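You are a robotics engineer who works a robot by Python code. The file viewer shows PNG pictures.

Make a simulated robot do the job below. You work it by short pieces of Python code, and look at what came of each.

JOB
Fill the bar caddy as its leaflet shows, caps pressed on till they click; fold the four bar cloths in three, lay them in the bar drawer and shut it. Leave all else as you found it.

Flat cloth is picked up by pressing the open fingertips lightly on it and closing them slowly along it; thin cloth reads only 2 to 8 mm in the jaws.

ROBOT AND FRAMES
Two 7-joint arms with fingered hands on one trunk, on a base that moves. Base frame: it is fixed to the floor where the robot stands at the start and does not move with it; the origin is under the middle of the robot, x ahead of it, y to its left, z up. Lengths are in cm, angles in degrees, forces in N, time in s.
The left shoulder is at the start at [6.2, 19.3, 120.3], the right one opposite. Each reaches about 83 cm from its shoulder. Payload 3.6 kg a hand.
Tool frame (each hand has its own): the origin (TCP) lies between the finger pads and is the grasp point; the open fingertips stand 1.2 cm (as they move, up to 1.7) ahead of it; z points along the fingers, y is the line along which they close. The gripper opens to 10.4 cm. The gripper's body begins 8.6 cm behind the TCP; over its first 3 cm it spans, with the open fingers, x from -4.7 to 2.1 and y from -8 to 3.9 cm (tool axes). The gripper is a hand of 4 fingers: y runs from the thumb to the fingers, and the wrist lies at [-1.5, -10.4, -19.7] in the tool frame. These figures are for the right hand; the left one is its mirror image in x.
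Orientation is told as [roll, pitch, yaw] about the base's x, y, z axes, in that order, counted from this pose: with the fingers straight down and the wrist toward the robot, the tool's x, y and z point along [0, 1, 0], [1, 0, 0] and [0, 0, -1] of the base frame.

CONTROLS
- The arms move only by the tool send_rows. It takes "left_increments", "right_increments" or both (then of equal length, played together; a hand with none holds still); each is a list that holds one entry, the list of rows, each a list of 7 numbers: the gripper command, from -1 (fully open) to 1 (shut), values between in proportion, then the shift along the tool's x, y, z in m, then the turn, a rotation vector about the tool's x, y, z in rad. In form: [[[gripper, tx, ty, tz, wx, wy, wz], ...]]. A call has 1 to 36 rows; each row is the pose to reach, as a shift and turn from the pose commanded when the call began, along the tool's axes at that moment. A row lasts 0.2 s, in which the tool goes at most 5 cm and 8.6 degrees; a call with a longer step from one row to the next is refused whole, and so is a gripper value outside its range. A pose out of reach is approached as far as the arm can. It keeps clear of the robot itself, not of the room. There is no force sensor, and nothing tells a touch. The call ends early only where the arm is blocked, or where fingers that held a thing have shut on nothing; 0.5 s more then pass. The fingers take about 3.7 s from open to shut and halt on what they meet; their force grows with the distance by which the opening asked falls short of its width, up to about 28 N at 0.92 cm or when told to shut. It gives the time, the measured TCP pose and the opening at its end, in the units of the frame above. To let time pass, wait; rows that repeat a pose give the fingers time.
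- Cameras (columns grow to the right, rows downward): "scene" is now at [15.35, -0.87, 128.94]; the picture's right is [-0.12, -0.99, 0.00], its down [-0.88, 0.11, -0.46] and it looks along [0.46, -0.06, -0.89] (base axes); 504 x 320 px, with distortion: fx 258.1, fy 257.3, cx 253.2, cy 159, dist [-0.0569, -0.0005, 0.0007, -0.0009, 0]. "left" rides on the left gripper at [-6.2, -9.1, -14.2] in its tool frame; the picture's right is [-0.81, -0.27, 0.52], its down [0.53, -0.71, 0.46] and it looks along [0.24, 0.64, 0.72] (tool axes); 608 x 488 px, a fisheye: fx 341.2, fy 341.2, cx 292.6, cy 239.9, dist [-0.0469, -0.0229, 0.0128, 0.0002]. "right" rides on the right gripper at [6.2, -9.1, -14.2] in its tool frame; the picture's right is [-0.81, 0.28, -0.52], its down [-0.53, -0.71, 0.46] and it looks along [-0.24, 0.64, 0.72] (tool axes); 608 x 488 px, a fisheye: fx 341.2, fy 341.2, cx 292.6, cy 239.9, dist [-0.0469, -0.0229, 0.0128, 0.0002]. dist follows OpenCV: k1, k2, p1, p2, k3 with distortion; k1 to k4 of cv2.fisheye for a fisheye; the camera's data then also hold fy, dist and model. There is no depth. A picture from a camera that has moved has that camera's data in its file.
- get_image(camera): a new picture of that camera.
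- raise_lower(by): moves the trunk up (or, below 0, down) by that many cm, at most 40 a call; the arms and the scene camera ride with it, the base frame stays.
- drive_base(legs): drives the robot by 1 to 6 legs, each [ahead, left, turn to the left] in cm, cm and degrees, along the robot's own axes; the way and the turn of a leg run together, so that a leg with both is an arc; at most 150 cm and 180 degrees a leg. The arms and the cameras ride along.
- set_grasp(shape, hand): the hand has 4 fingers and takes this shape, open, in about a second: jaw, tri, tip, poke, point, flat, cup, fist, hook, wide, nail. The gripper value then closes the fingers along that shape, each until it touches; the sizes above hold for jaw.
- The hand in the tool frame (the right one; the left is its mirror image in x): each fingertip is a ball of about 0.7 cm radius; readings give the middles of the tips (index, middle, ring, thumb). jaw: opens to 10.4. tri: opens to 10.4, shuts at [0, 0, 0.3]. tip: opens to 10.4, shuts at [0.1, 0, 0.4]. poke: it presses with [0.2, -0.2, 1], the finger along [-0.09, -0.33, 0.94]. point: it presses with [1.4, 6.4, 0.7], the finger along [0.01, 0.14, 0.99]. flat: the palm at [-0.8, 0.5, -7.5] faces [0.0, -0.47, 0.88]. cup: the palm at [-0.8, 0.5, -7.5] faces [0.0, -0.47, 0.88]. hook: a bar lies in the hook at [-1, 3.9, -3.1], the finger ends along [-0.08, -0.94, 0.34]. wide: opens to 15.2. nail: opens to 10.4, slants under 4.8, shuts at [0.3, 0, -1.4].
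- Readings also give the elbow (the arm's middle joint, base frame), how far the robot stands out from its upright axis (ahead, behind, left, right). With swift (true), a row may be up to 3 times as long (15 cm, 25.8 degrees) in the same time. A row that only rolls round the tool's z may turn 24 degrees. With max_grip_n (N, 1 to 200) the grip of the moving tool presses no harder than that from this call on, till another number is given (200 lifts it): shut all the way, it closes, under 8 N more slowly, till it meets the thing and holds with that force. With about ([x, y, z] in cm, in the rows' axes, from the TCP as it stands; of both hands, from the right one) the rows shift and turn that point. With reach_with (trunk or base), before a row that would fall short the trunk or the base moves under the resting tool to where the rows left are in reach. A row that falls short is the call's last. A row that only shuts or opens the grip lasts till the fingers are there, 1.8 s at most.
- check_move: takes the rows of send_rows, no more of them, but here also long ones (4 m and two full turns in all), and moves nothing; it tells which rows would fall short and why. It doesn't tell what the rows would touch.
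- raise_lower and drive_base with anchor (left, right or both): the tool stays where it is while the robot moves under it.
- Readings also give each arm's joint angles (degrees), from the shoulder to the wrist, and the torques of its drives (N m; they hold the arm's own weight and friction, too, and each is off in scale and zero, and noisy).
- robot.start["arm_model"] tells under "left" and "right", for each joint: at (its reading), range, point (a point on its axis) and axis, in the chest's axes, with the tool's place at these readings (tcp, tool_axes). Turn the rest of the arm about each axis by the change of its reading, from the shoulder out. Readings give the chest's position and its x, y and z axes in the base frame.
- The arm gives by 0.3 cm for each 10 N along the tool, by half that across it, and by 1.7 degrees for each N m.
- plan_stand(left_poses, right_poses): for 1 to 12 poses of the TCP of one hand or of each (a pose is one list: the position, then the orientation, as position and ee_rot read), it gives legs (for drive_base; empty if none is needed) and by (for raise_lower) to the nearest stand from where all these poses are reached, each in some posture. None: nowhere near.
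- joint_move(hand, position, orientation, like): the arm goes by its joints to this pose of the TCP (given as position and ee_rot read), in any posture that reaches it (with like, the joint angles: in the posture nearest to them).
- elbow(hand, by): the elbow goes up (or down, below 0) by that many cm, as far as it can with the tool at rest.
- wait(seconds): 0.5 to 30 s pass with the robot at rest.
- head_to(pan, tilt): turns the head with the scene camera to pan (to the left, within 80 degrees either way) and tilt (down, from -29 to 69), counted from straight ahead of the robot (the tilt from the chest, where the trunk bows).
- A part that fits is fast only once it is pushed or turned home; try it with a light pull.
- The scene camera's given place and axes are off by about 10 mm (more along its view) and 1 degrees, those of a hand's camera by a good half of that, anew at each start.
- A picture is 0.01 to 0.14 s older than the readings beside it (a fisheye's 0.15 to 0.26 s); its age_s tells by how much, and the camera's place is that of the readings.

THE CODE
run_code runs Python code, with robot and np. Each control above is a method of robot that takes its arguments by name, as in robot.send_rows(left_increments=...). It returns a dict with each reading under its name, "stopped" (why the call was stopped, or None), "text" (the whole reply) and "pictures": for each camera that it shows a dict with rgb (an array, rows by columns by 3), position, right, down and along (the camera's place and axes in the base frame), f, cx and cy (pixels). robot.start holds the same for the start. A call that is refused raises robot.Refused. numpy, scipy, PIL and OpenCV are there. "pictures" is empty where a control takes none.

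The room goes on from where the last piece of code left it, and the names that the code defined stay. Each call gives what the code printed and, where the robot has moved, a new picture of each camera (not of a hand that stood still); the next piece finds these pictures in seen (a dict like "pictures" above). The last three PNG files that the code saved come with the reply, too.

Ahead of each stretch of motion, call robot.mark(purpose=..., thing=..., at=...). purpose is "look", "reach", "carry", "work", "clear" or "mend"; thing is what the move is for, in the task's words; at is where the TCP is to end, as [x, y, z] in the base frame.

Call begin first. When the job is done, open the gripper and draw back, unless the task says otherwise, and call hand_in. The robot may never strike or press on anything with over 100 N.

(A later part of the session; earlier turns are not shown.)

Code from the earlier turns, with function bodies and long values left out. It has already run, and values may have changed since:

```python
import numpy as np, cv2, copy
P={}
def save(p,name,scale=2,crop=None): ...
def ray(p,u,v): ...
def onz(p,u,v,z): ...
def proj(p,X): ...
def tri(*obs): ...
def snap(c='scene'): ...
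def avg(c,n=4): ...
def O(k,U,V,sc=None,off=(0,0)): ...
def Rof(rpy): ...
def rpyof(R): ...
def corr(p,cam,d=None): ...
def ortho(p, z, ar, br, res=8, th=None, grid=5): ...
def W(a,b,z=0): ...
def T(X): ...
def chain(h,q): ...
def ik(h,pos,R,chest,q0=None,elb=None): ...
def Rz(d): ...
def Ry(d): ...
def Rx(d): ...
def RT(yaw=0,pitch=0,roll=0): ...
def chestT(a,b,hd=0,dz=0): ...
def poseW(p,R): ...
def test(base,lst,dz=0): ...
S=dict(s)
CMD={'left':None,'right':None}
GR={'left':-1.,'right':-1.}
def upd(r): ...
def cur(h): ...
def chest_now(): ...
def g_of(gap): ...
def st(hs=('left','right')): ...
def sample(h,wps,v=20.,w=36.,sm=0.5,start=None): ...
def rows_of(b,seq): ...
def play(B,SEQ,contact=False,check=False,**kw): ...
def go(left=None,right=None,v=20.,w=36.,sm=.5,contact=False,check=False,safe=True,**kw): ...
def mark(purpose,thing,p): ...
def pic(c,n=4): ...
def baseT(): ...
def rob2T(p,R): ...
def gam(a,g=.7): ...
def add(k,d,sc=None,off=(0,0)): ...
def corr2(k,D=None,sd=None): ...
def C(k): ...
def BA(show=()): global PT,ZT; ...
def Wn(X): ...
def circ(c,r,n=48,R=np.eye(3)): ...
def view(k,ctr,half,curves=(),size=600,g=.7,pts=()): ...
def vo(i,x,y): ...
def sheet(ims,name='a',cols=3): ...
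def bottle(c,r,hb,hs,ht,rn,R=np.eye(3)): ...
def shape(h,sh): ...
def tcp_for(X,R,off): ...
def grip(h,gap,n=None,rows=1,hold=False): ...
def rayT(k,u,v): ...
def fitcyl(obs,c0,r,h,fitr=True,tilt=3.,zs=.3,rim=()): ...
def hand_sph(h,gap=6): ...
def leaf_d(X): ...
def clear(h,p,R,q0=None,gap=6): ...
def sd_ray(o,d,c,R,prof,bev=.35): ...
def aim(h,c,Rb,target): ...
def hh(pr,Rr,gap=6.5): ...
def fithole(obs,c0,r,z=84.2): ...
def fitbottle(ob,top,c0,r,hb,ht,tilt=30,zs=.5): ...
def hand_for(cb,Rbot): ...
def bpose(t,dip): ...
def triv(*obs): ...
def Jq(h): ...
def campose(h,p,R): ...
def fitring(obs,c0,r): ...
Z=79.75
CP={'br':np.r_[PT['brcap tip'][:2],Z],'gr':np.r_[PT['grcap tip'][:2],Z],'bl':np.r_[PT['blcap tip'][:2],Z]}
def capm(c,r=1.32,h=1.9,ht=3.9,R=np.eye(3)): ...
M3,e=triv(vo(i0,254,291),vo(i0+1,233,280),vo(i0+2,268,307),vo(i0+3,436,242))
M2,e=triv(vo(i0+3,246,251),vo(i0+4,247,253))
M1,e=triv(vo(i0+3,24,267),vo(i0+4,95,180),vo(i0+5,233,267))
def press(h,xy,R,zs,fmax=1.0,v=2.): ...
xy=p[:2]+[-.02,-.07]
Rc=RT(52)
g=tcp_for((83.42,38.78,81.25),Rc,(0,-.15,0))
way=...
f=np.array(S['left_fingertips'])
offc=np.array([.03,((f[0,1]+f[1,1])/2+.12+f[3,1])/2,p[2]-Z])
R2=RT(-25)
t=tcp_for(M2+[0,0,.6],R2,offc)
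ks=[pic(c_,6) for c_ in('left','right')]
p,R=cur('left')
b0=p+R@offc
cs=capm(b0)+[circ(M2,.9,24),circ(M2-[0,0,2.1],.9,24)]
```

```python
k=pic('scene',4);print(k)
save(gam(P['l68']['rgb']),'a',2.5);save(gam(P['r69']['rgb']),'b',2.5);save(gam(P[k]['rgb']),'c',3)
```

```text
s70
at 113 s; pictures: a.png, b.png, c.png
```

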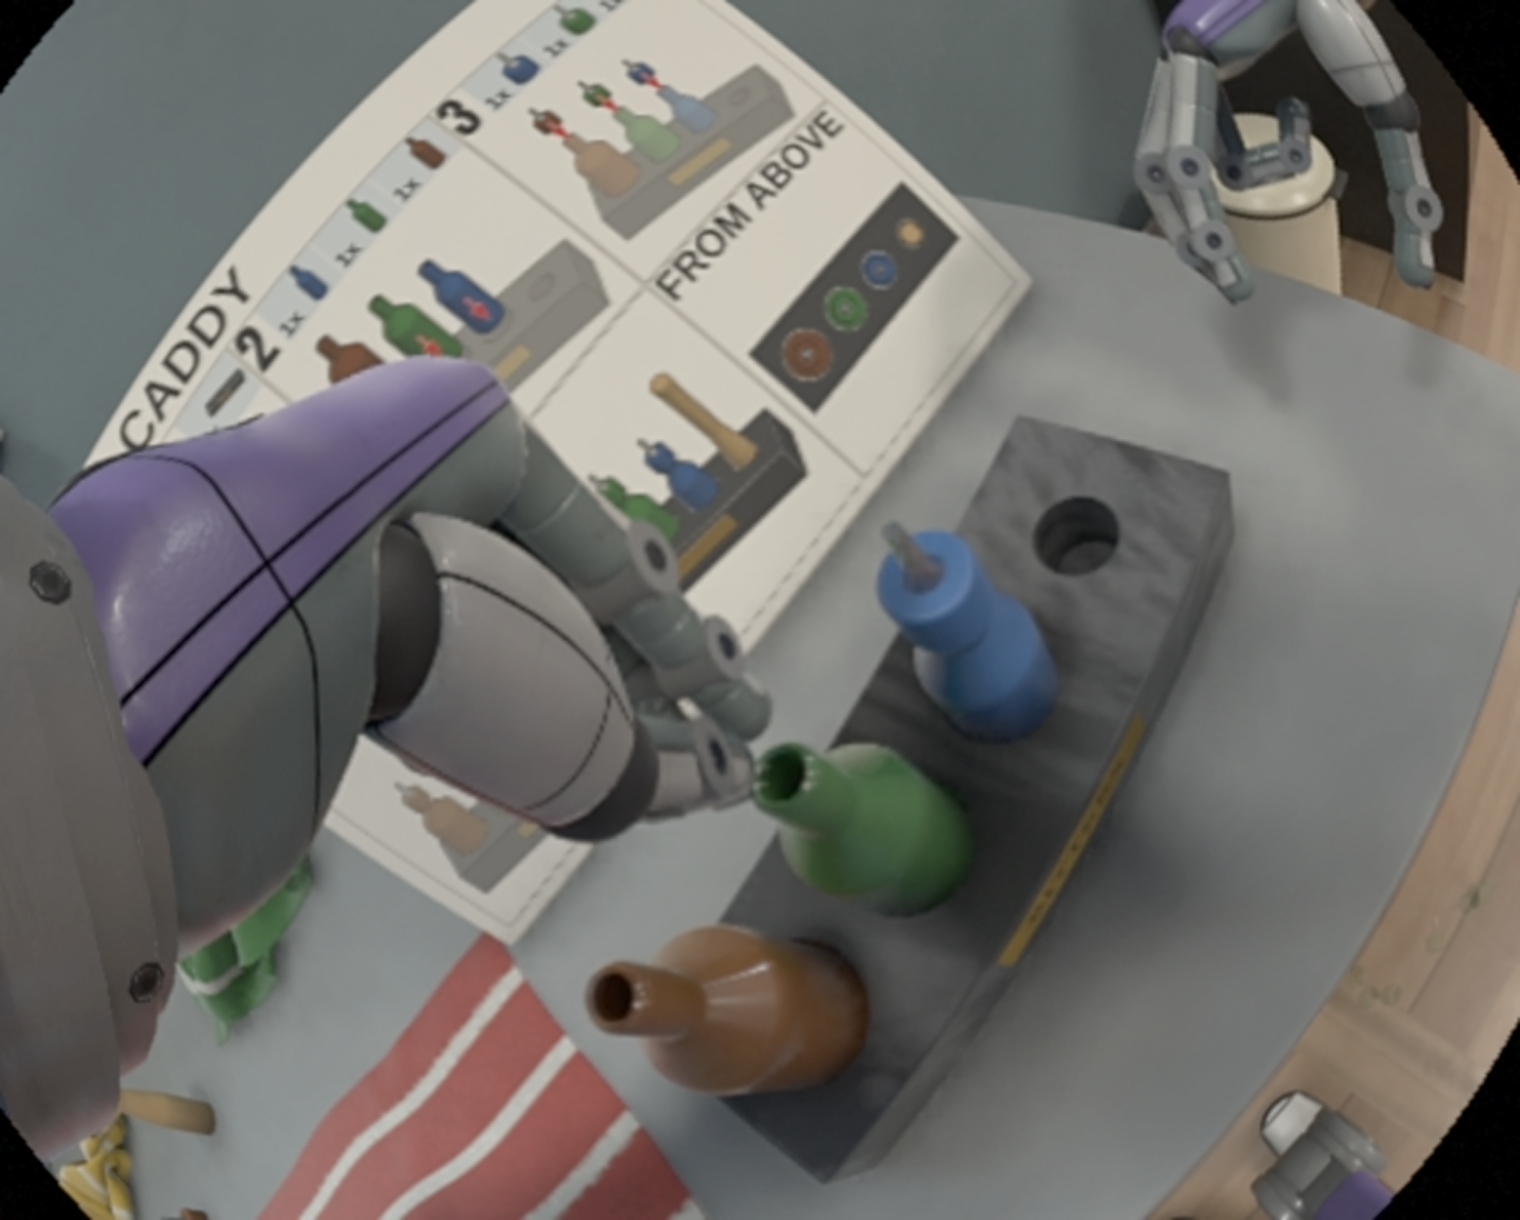

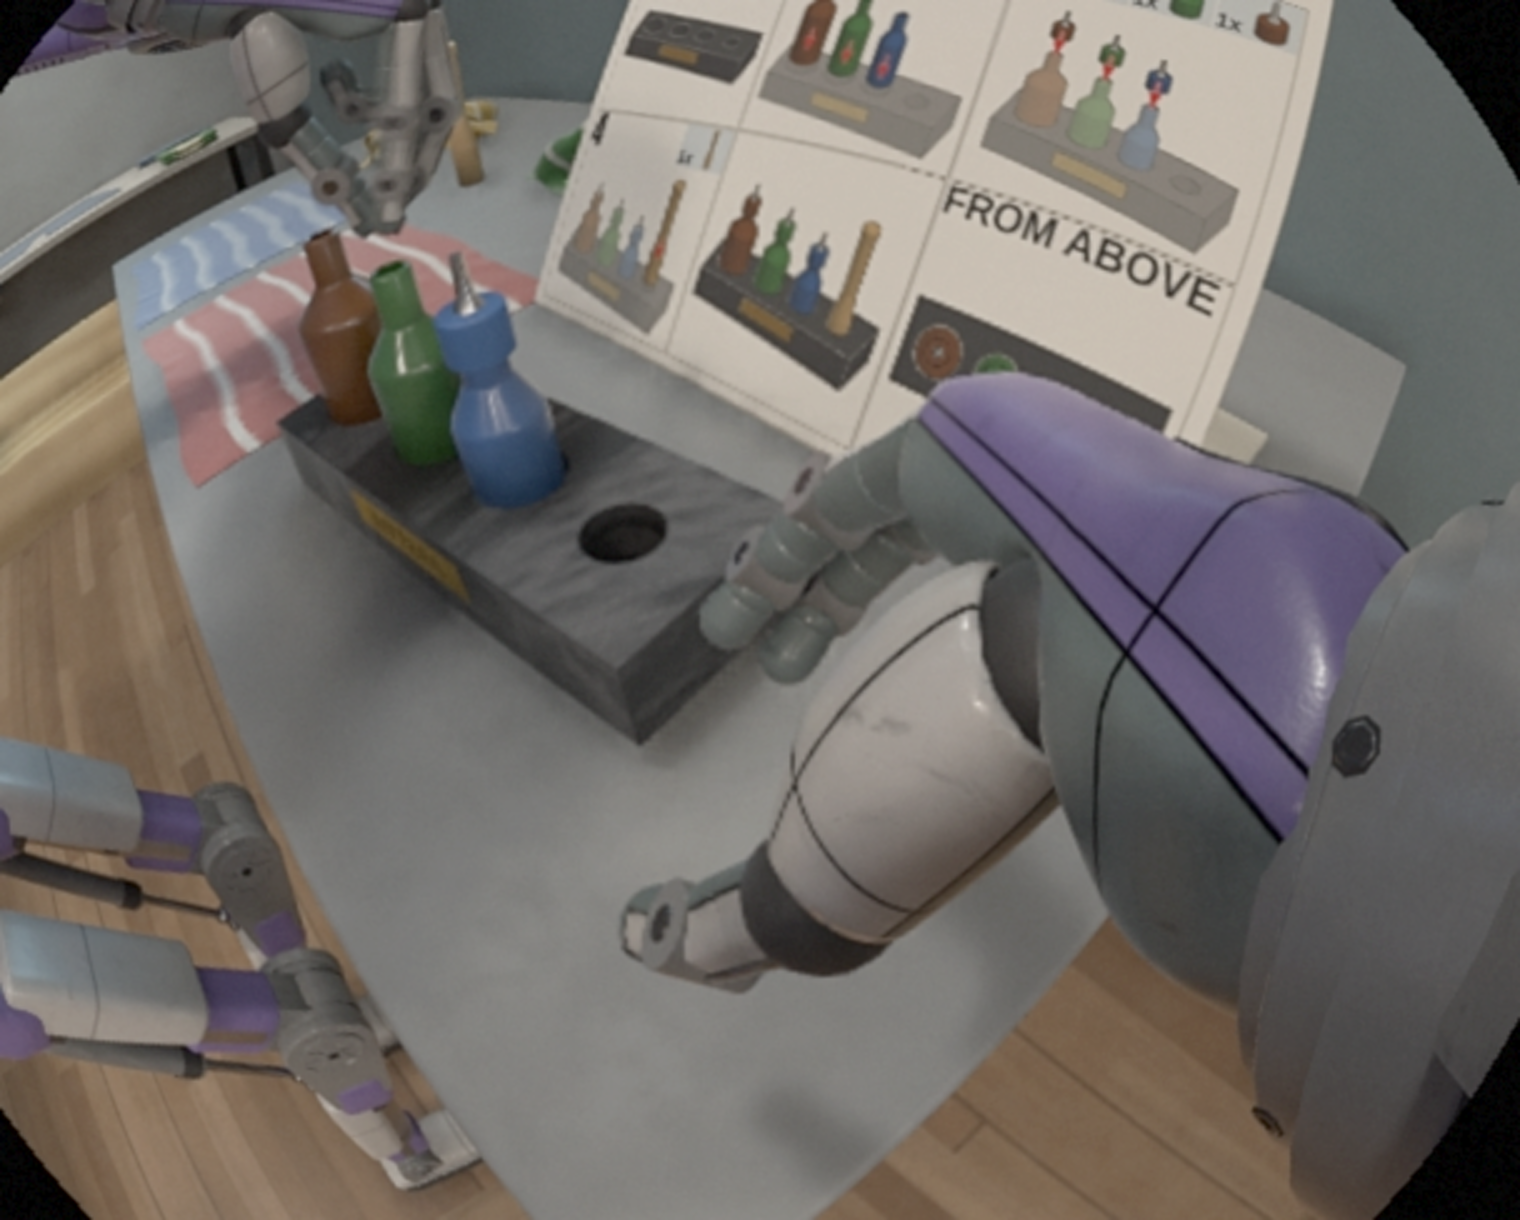

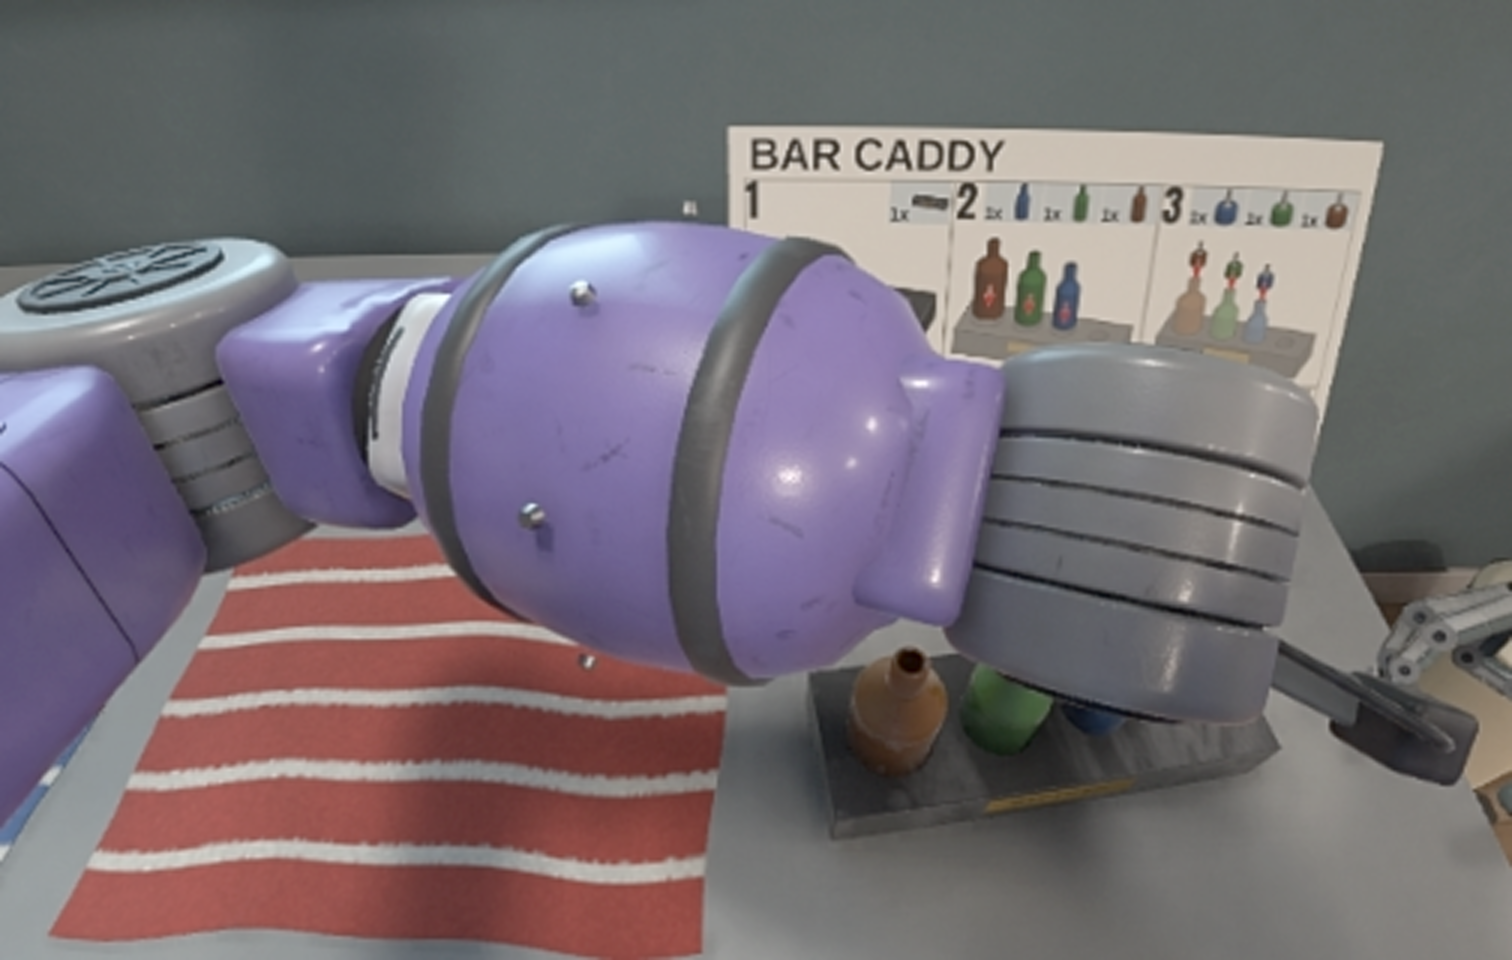

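```python
ks=[pic(c_,6) for c_ in('left','right')]
print(T(onz(*O(C('l68'),1475,895),1)))
save(gam(P[ks[0]]['rgb']),'a',2.5);save(gam(P[ks[1]]['rgb']),'b',2.5)
```

```text
[ 27.09 -46.96   1.  ]
at 115 s; pictures: a.png, b.png
```

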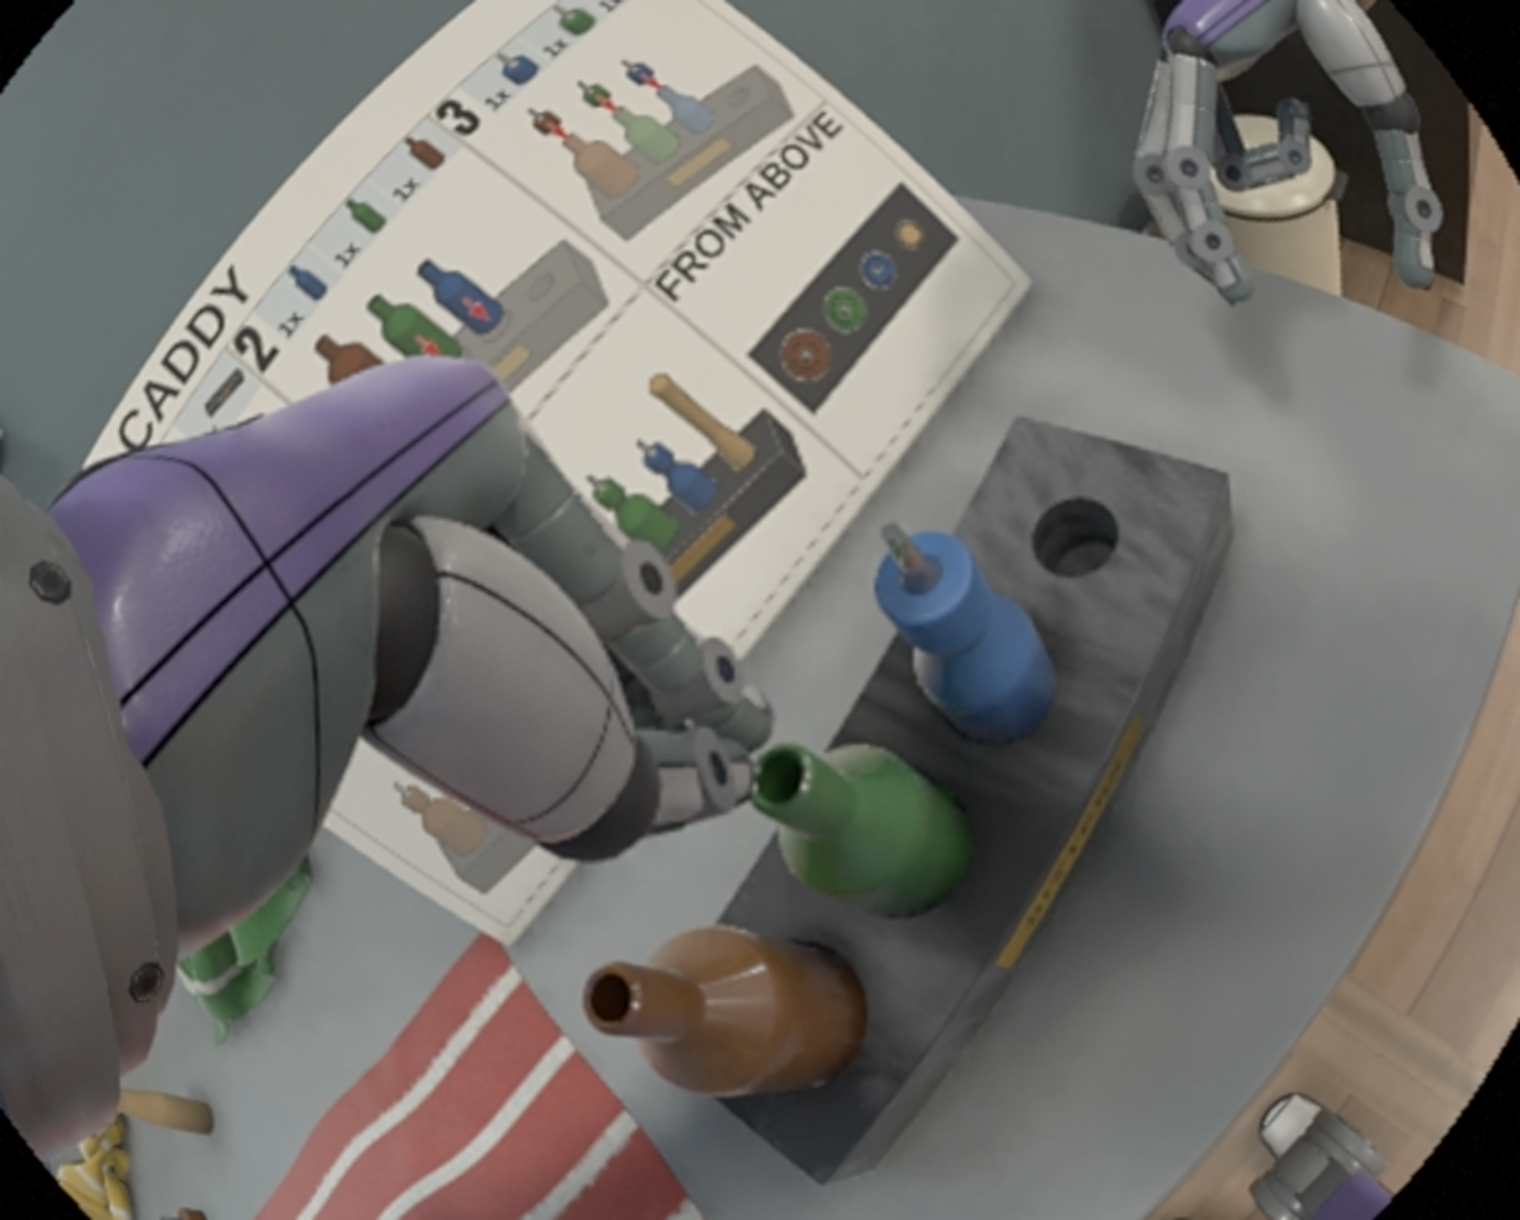

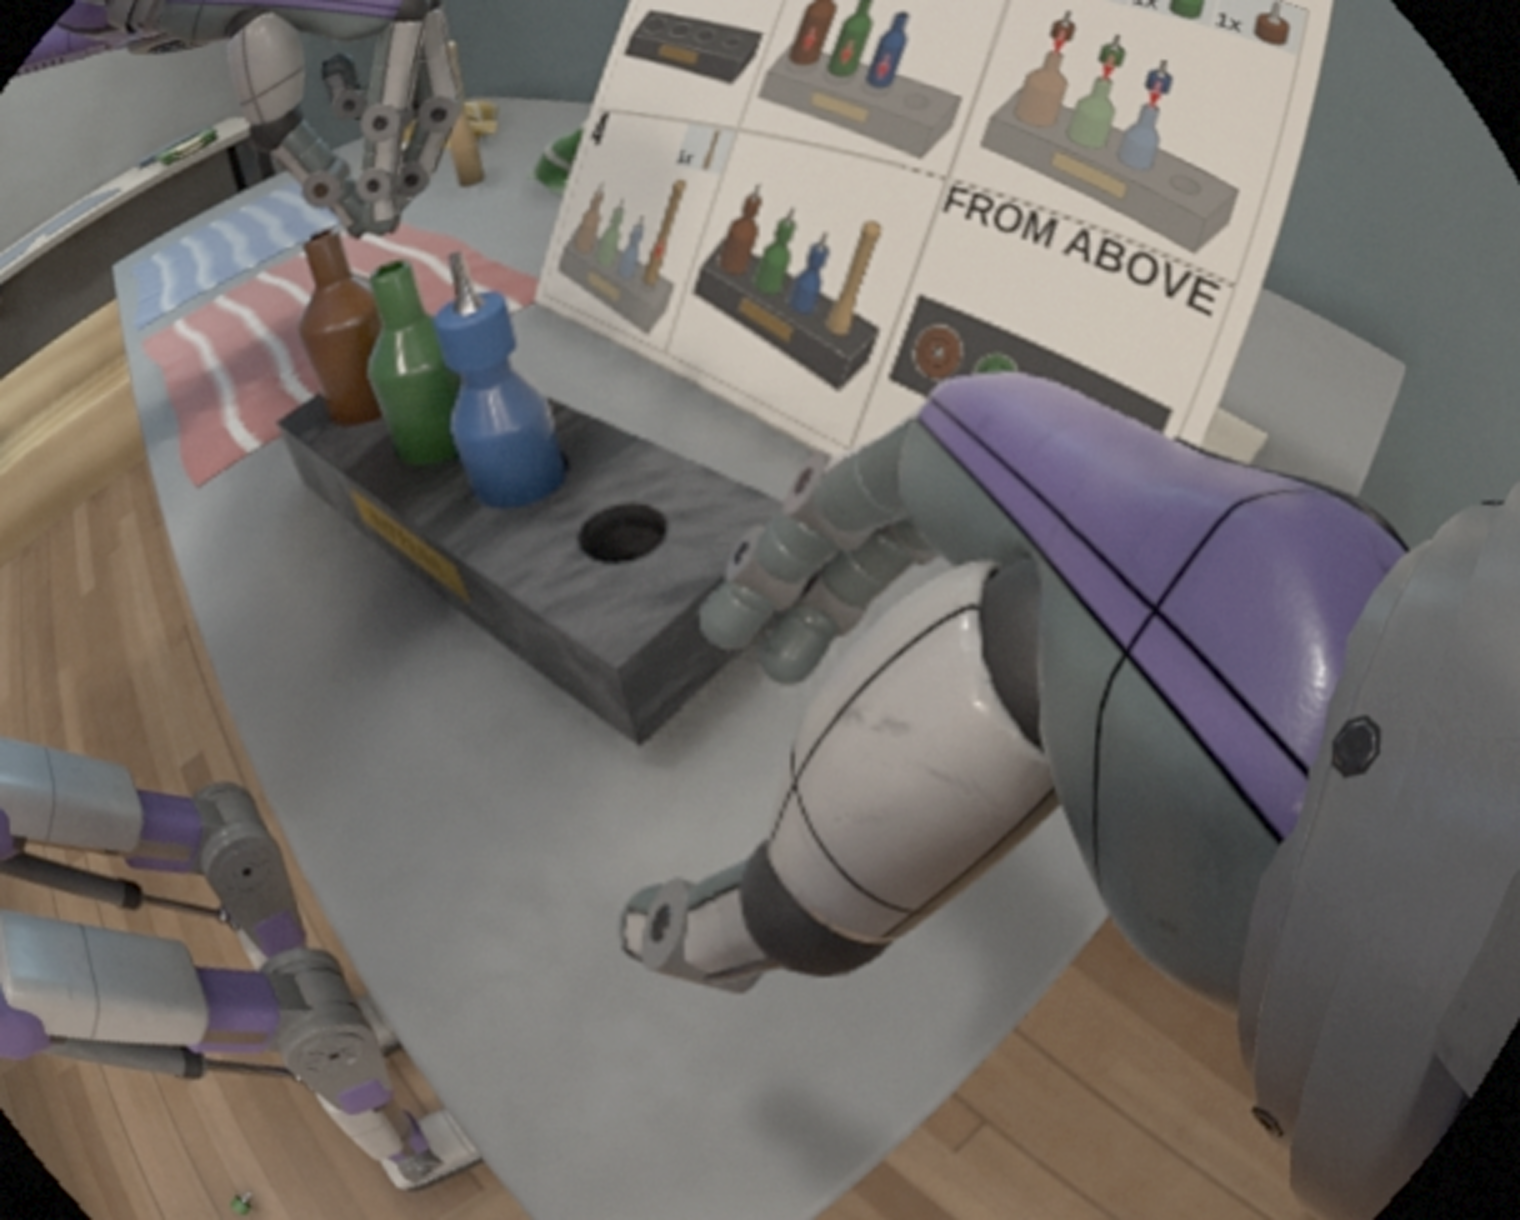

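```python
print(T(onz(*O(C(ks[1]),242,1203),1.3)))
GR['left']=g_of(0);CMD['left']=None
p,R=cur('left');Rc=RT(15);CP['br']=np.array([83.4,45.95,Z]);g=tcp_for(CP['br']+[0,0,1.5],Rc,(0.08,-.15,0))
mark('reach','brown cap',g)
way=[(p+[1,0,3],R,.6,12),((72,14,97),RT(-5),3.4),((80,41,89),Rc,4.8),(g+[0,0,4.5],Rc,4.8,12),(g+[0,0,.6],Rc,4.6,8),(g,Rc,4.6,2)]
go(left=way,sm=.6,max_grip_n=12)
ks=[pic(c_,4) for c_ in('left','right')]
sheet([view(ks[0],g,80,capm(CP['br']),750),view(ks[1],(120,400),120,[],750)],cols=2)
```

```text
[-6.8  -3.86  1.3 ]
26 rows: every row is in reach
["left joints allow a turn about the tool's z of: [0.0, -100.0]"]
left [83.57 45.9  81.21] ypr [15.1 -0.2 -0.1] gap 4.64 q [ 82.  66. -79.  72.  61. -34.  36.] elb [ 46.  45. 112.]
at 121 s; pictures: scene, left, a.png
```

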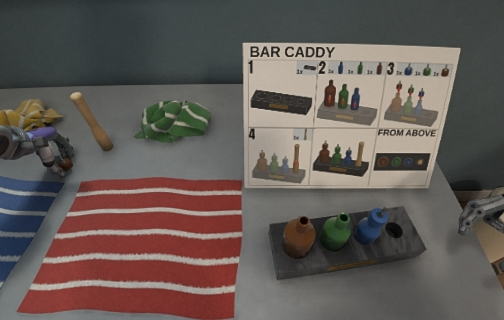

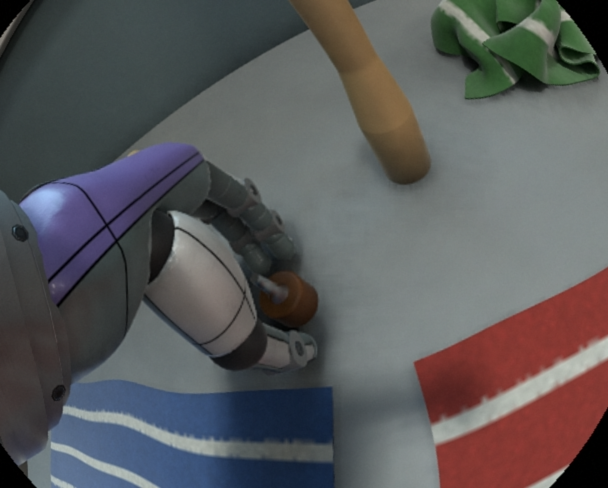

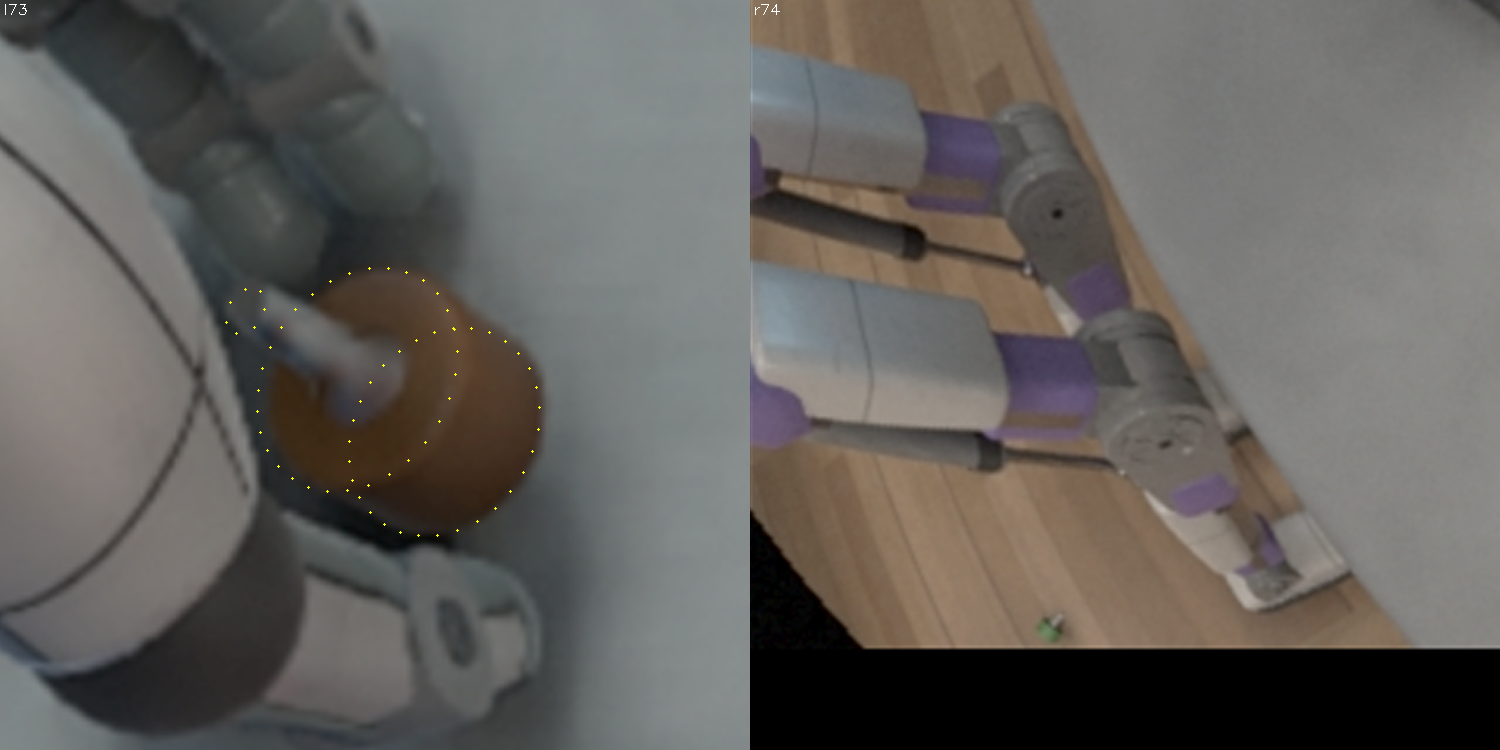

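```python
grip('left',0,10)
k=pic('left');p,R=cur('left')
sheet([view(k,g,80,capm(CP['br']),750),view('l56',(284,300),80,[],750)],cols=2)
```

```text
left gap 1.87 [[-0.9, 1.54, 0.46], [0.89, 1.58, 0.39], [2.52, -0.73, -5.95], [-0.03, -1.88, 0.32]]
at 123 s; pictures: scene, left, a.png
```

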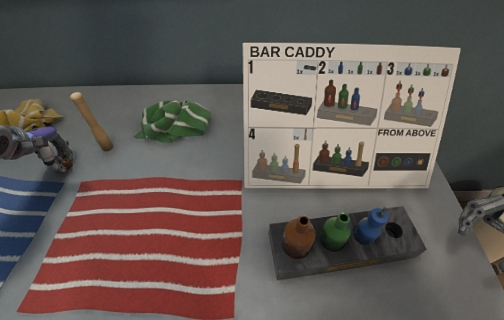

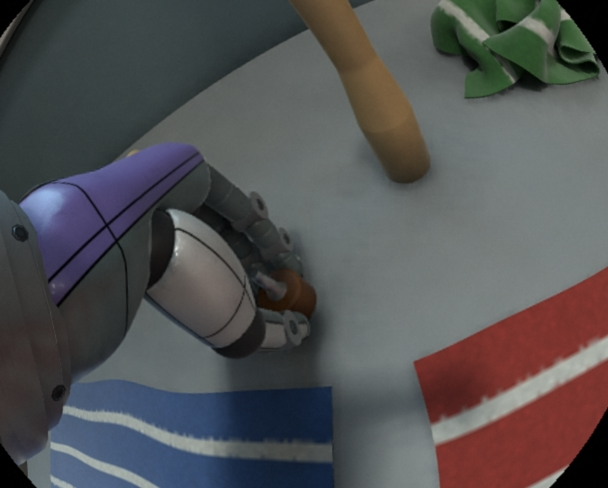

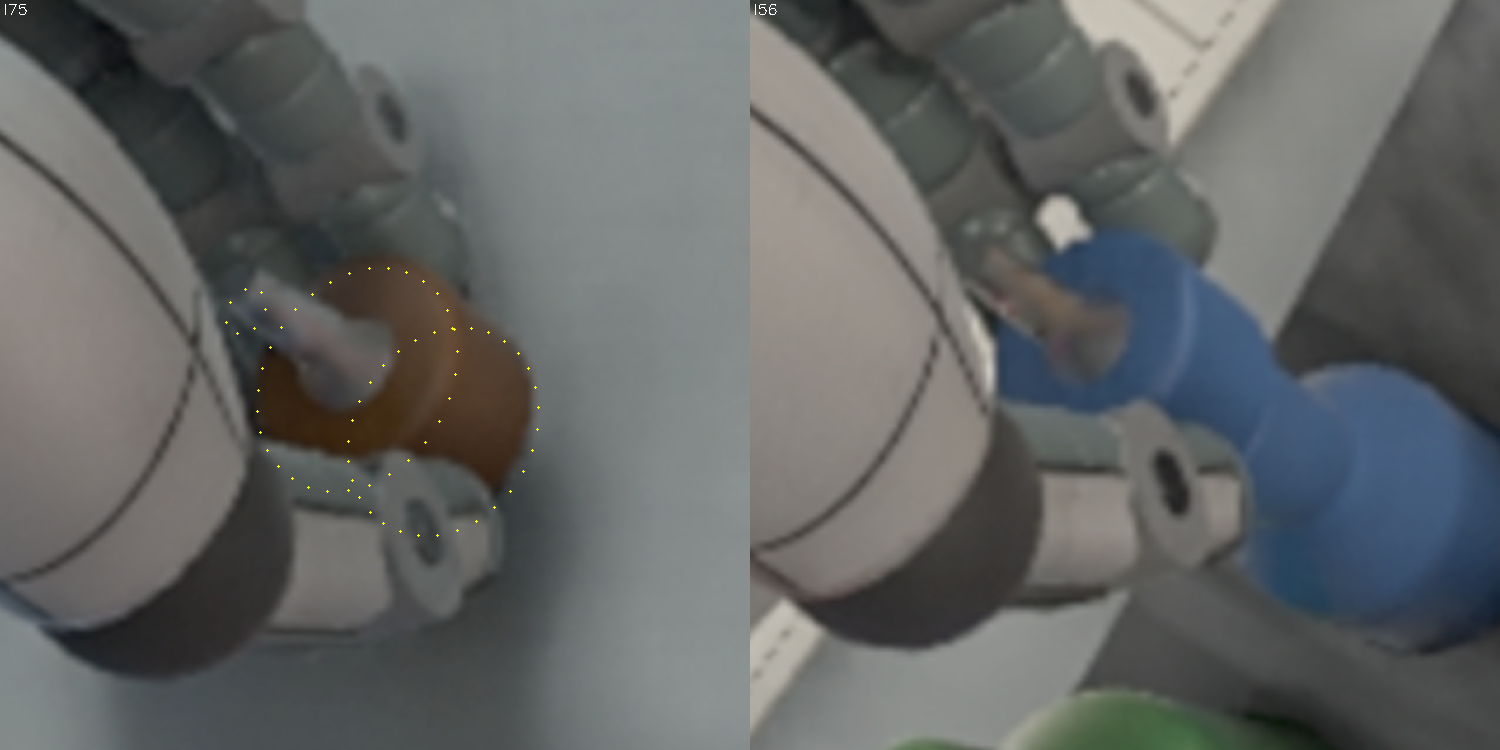

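```python
p,R=cur('left');offc=np.array([.02,-.05,p[2]-Z])
R2=RT(-25);t=tcp_for(M1+[0,0,.6],R2,offc)
mark('carry','brown cap',t-[0,0,2])
go(left=[(p+[-.5,0,5],R,None,12),((76,28,94),RT(3)),((67,2,99),RT(-18)),(t+[.7,1.5,3],R2),(t+[0,0,1],R2,None,10),(t,R2,None,3)],sm=.6)
ks=[pic(c_,6) for c_ in('left','right')];print(ks,S['left_fingertips'])
p,R=cur('left');b0=p+R@offc
cs=capm(b0)+[circ(M1,.9,24),circ(M1-[0,0,2.1],.9,24)]
sheet([view(ks[0],b0,75,cs,750),view(ks[1],b0,28,cs,750)],cols=2)
```

```text
23 rows: every row is in reach
["left joints allow a turn about the tool's z of: [250.0, -80.0]"]
left [62.64 -8.41 95.7 ] ypr [-24.9   0.1  -0.3] gap 1.88 q [ 97.  19. -86. 134.  39. -97.  82.] elb [ 62.  25. 111.]
['l76', 'r77'] [[-0.98, 1.56, 0.4], [0.89, 1.58, 0.39], [2.47, -0.43, -6.56], [-0.03, -1.88, 0.32]]
at 128 s; pictures: scene, left, a.png
```

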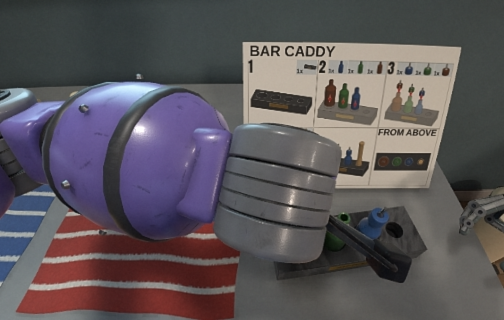

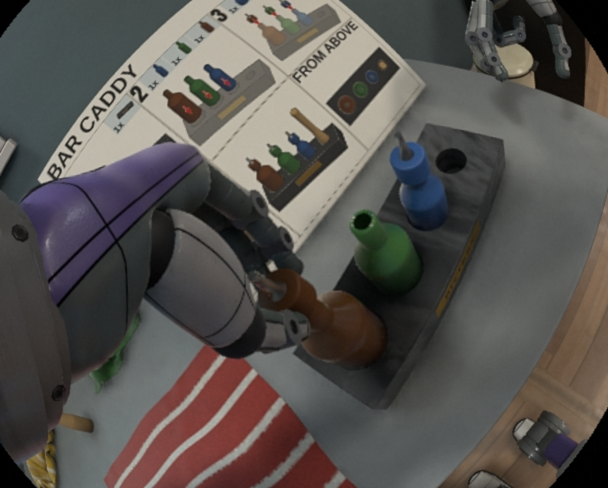

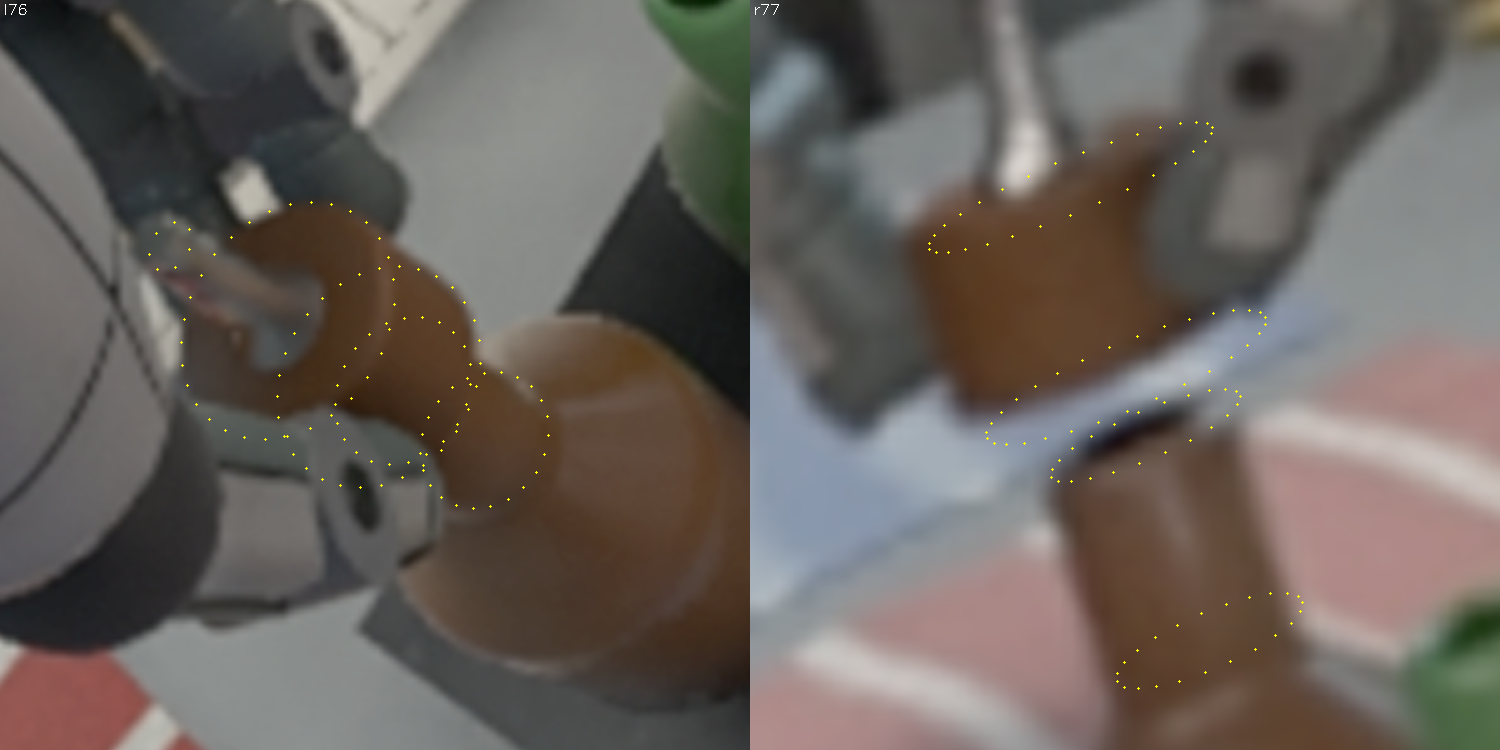

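```python
p,R=cur('left');xy=p[:2]+[.15,-.02]
mark('work','brown cap',np.r_[xy,93.5])
go(left=[(np.r_[xy,95.4],R2,None,1.5),(np.r_[xy,94.1],R2,None,2.5)],sm=.2,contact=True,safe=False)
e=cur('left')[0]-CMD['left'][0];print(e,S['left_fingertips'])
if e[2]<.15:
    grip('left',0,28)
    press('left',xy,R2,[93.3,92.6,92.0],fmax=1.25)
    k1=pic('right',6)
    z=cur('left')[0][2]
    press('left',xy,R2,[z+.95],v=5)
    k2=pic('right',6)
    sheet([view(k1,M1-[0,0,1.5],40,[circ(M1,.9,24)],750),view(k2,M1-[0,0,1.5],40,[circ(M1,.9,24)],750)],cols=2)
```

```text
["left joints allow a turn about the tool's z of: [250.0, -80.0]"]
left [62.77 -8.44 94.14] ypr [-24.9   0.3   0.1] gap 1.88 q [ 96.  20. -88. 133.  37. -96.  82.] elb [ 62.  25. 110.]
[-0.02 -0.01  0.04] [[-0.98, 1.56, 0.4], [0.89, 1.58, 0.39], [2.47, -0.43, -6.56], [-0.03, -1.88, 0.32]]
left gap 1.57 [[-0.91, 1.46, 0.36], [0.9, 1.43, 0.43], [2.54, -0.46, -6.48], [-0.07, -1.73, 0.2]]
["left joints allow a turn about the tool's z of: [250.0, -80.0]"]
left off by [-0.01 -0.06  0.32]
cmd 93.30 z 93.62 err [-0.01 -0.06  0.32] tq [0.91, 0.13, -0.1] gap 1.55 tipz [0.36, 0.34, -6.61, 0.2]
["left joints allow a turn about the tool's z of: [250.0, -80.0]"]
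left off by [ 0.04 -0.07  0.81]
cmd 92.60 z 93.41 err [ 0.04 -0.07  0.81] tq [-0.97, 0.82, -0.25] gap 1.5 tipz [0.4, 0.38, -6.61, 0.19]
["left joints allow a turn about the tool's z of: [250.0, -80.0]"]
left off by [ 0.05 -0.09  1.27]
cmd 92.00 z 93.27 err [ 0.05 -0.09  1.27] tq [-2.14, 1.76, -0.34] gap 1.54 tipz [0.4, 0.38, -6.61, 0.19]
["left joints allow a turn about the tool's z of: [250.0, -80.0]"]
cmd 94.22 z 94.18 err [-0.02  0.03 -0.04] tq [2.0, -0.66, 0.03] gap 1.51 tipz [0.4, 0.24, -6.61, 0.19]
at 134 s; pictures: scene, left, a.png
```

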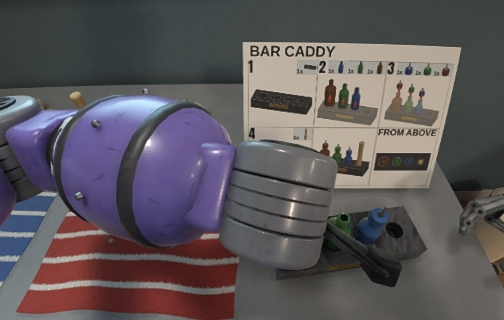

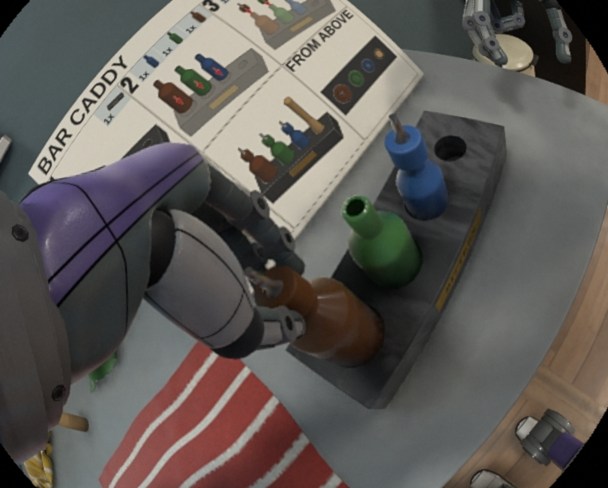

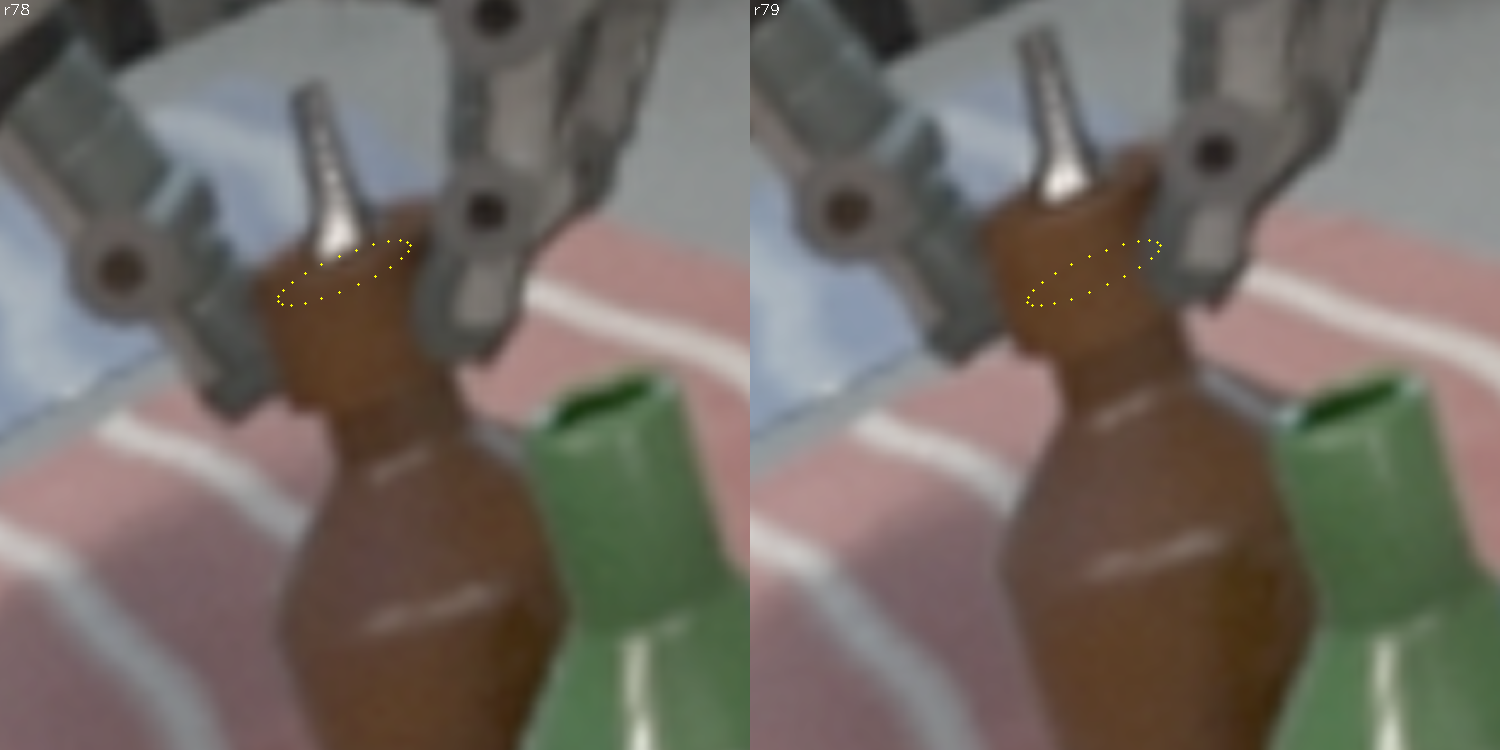

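```python
press('left',xy,R2,[93.45],v=3)
CMD['left']=None;mark('clear','brown cap',(66,14,99))
grip('left',4.4)
p,R=cur('left')
go(left=[(p+[0,0,5.3],R,4.8,12),((64,3,99.5),RT(-20)),((67,16,97),RT(-5))],sm=.6)
mark('look','green cap on the floor',(67,16,97))
upd(robot.head_to(pan=-80,tilt=52));k=pic('scene');print(k);save(gam(P[k]['rgb']),'a',3)
for hgt in (1.5,):
    for R_ in (RT(90),RT(90,-25),RT(90,0,40)):
        print(robot.plan_stand(left_poses=[poseW((-6.8,-3.9,hgt),R_)])['text'])
```

```text
["left joints allow a turn about the tool's z of: [250.0, -80.0]"]
cmd 93.45 z 93.42 err [-0.   -0.02 -0.03] tq [2.69, -0.66, -0.02] gap 1.56 tipz [0.4, 0.31, -6.61, 0.22]
left gap 4.48 [[-0.91, 2.89, 0.45], [0.87, 2.9, 0.36], [2.52, -0.66, -5.54], [-0.01, -3.01, 0.28]]
12 rows: left hand would fall short: row 7, 8, 9, 10, 11, 12 (row 7: joint 4 at its end (1 is at the shoulder); short by 2.4 cm and 2.0 degrees; the last pose is in reach with the trunk moved by 5.0 cm; with reach_with the robot looks for a place from which the rows are in reach)
Traceback (most recent call last):
  File "code64", line 5, in <module>
    go(left=[(p+[0,0,5.3],R,4.8,12),((64,3,99.5),RT(-20)),((67,16,97),RT(-5))],sm=.6)
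    ~~^^^^^^^^^^^^^^^^^^^^^^^^^^^^^^^^^^^^^^^^^^^^^^^^^^^^^^^^^^^^^^^^^^^^^^^^^^^^^^^
  File "code12", line 67, in go
    if safe and not play(dict(B),dict(SEQ),check=True): raise RuntimeError('not in reach')
                                                        ^^^^^^^^^^^^^^^^^^^^^^^^^^^^^^^^^^
RuntimeError: not in reach
at 136 s; pictures: scene, left
```

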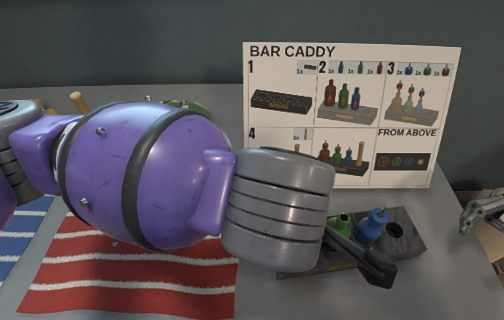

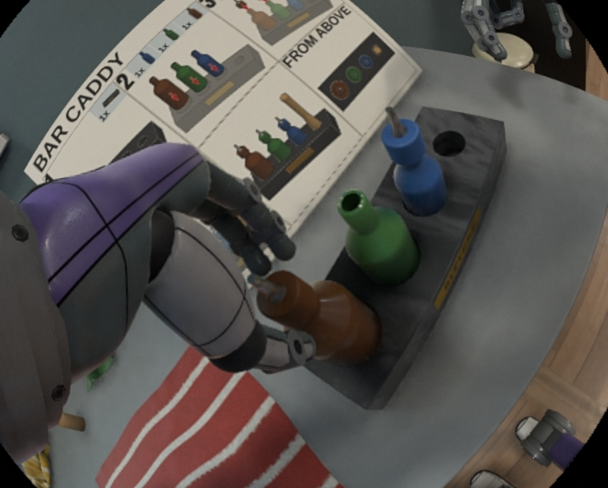

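```python
mark('clear','brown cap',(71,14,97))
go(left=[(p+[0,0,4.6],R,4.8,12),((66,-3,98.5),RT(-20)),((71,14,97),RT(-5))],sm=.6)
mark('look','green cap on the floor',(71,14,97))
upd(robot.head_to(pan=-80,tilt=48));k=pic('scene');print(k);save(gam(P[k]['rgb']),'a',3)
for hgt in (1.5,):
    for R_ in (RT(0),RT(0,-25),RT(0,0,40)):
        print(robot.plan_stand(left_poses=[poseW((60,17,hgt),R_)])['text'])
```

```text
11 rows: every row is in reach
["left joints allow a turn about the tool's z of: [230.0, -100.0]"]
left [71.03 13.99 97.06] ypr [-5.1 -0.2  0. ] gap 4.76 q [ 95.  62. -76. 137.  46. -81.  70.] elb [ 50.  43. 115.]
s80
legs: None
by: None
legs: None
by: None
legs: None
by: None
at 140 s; pictures: scene, left, a.png
```

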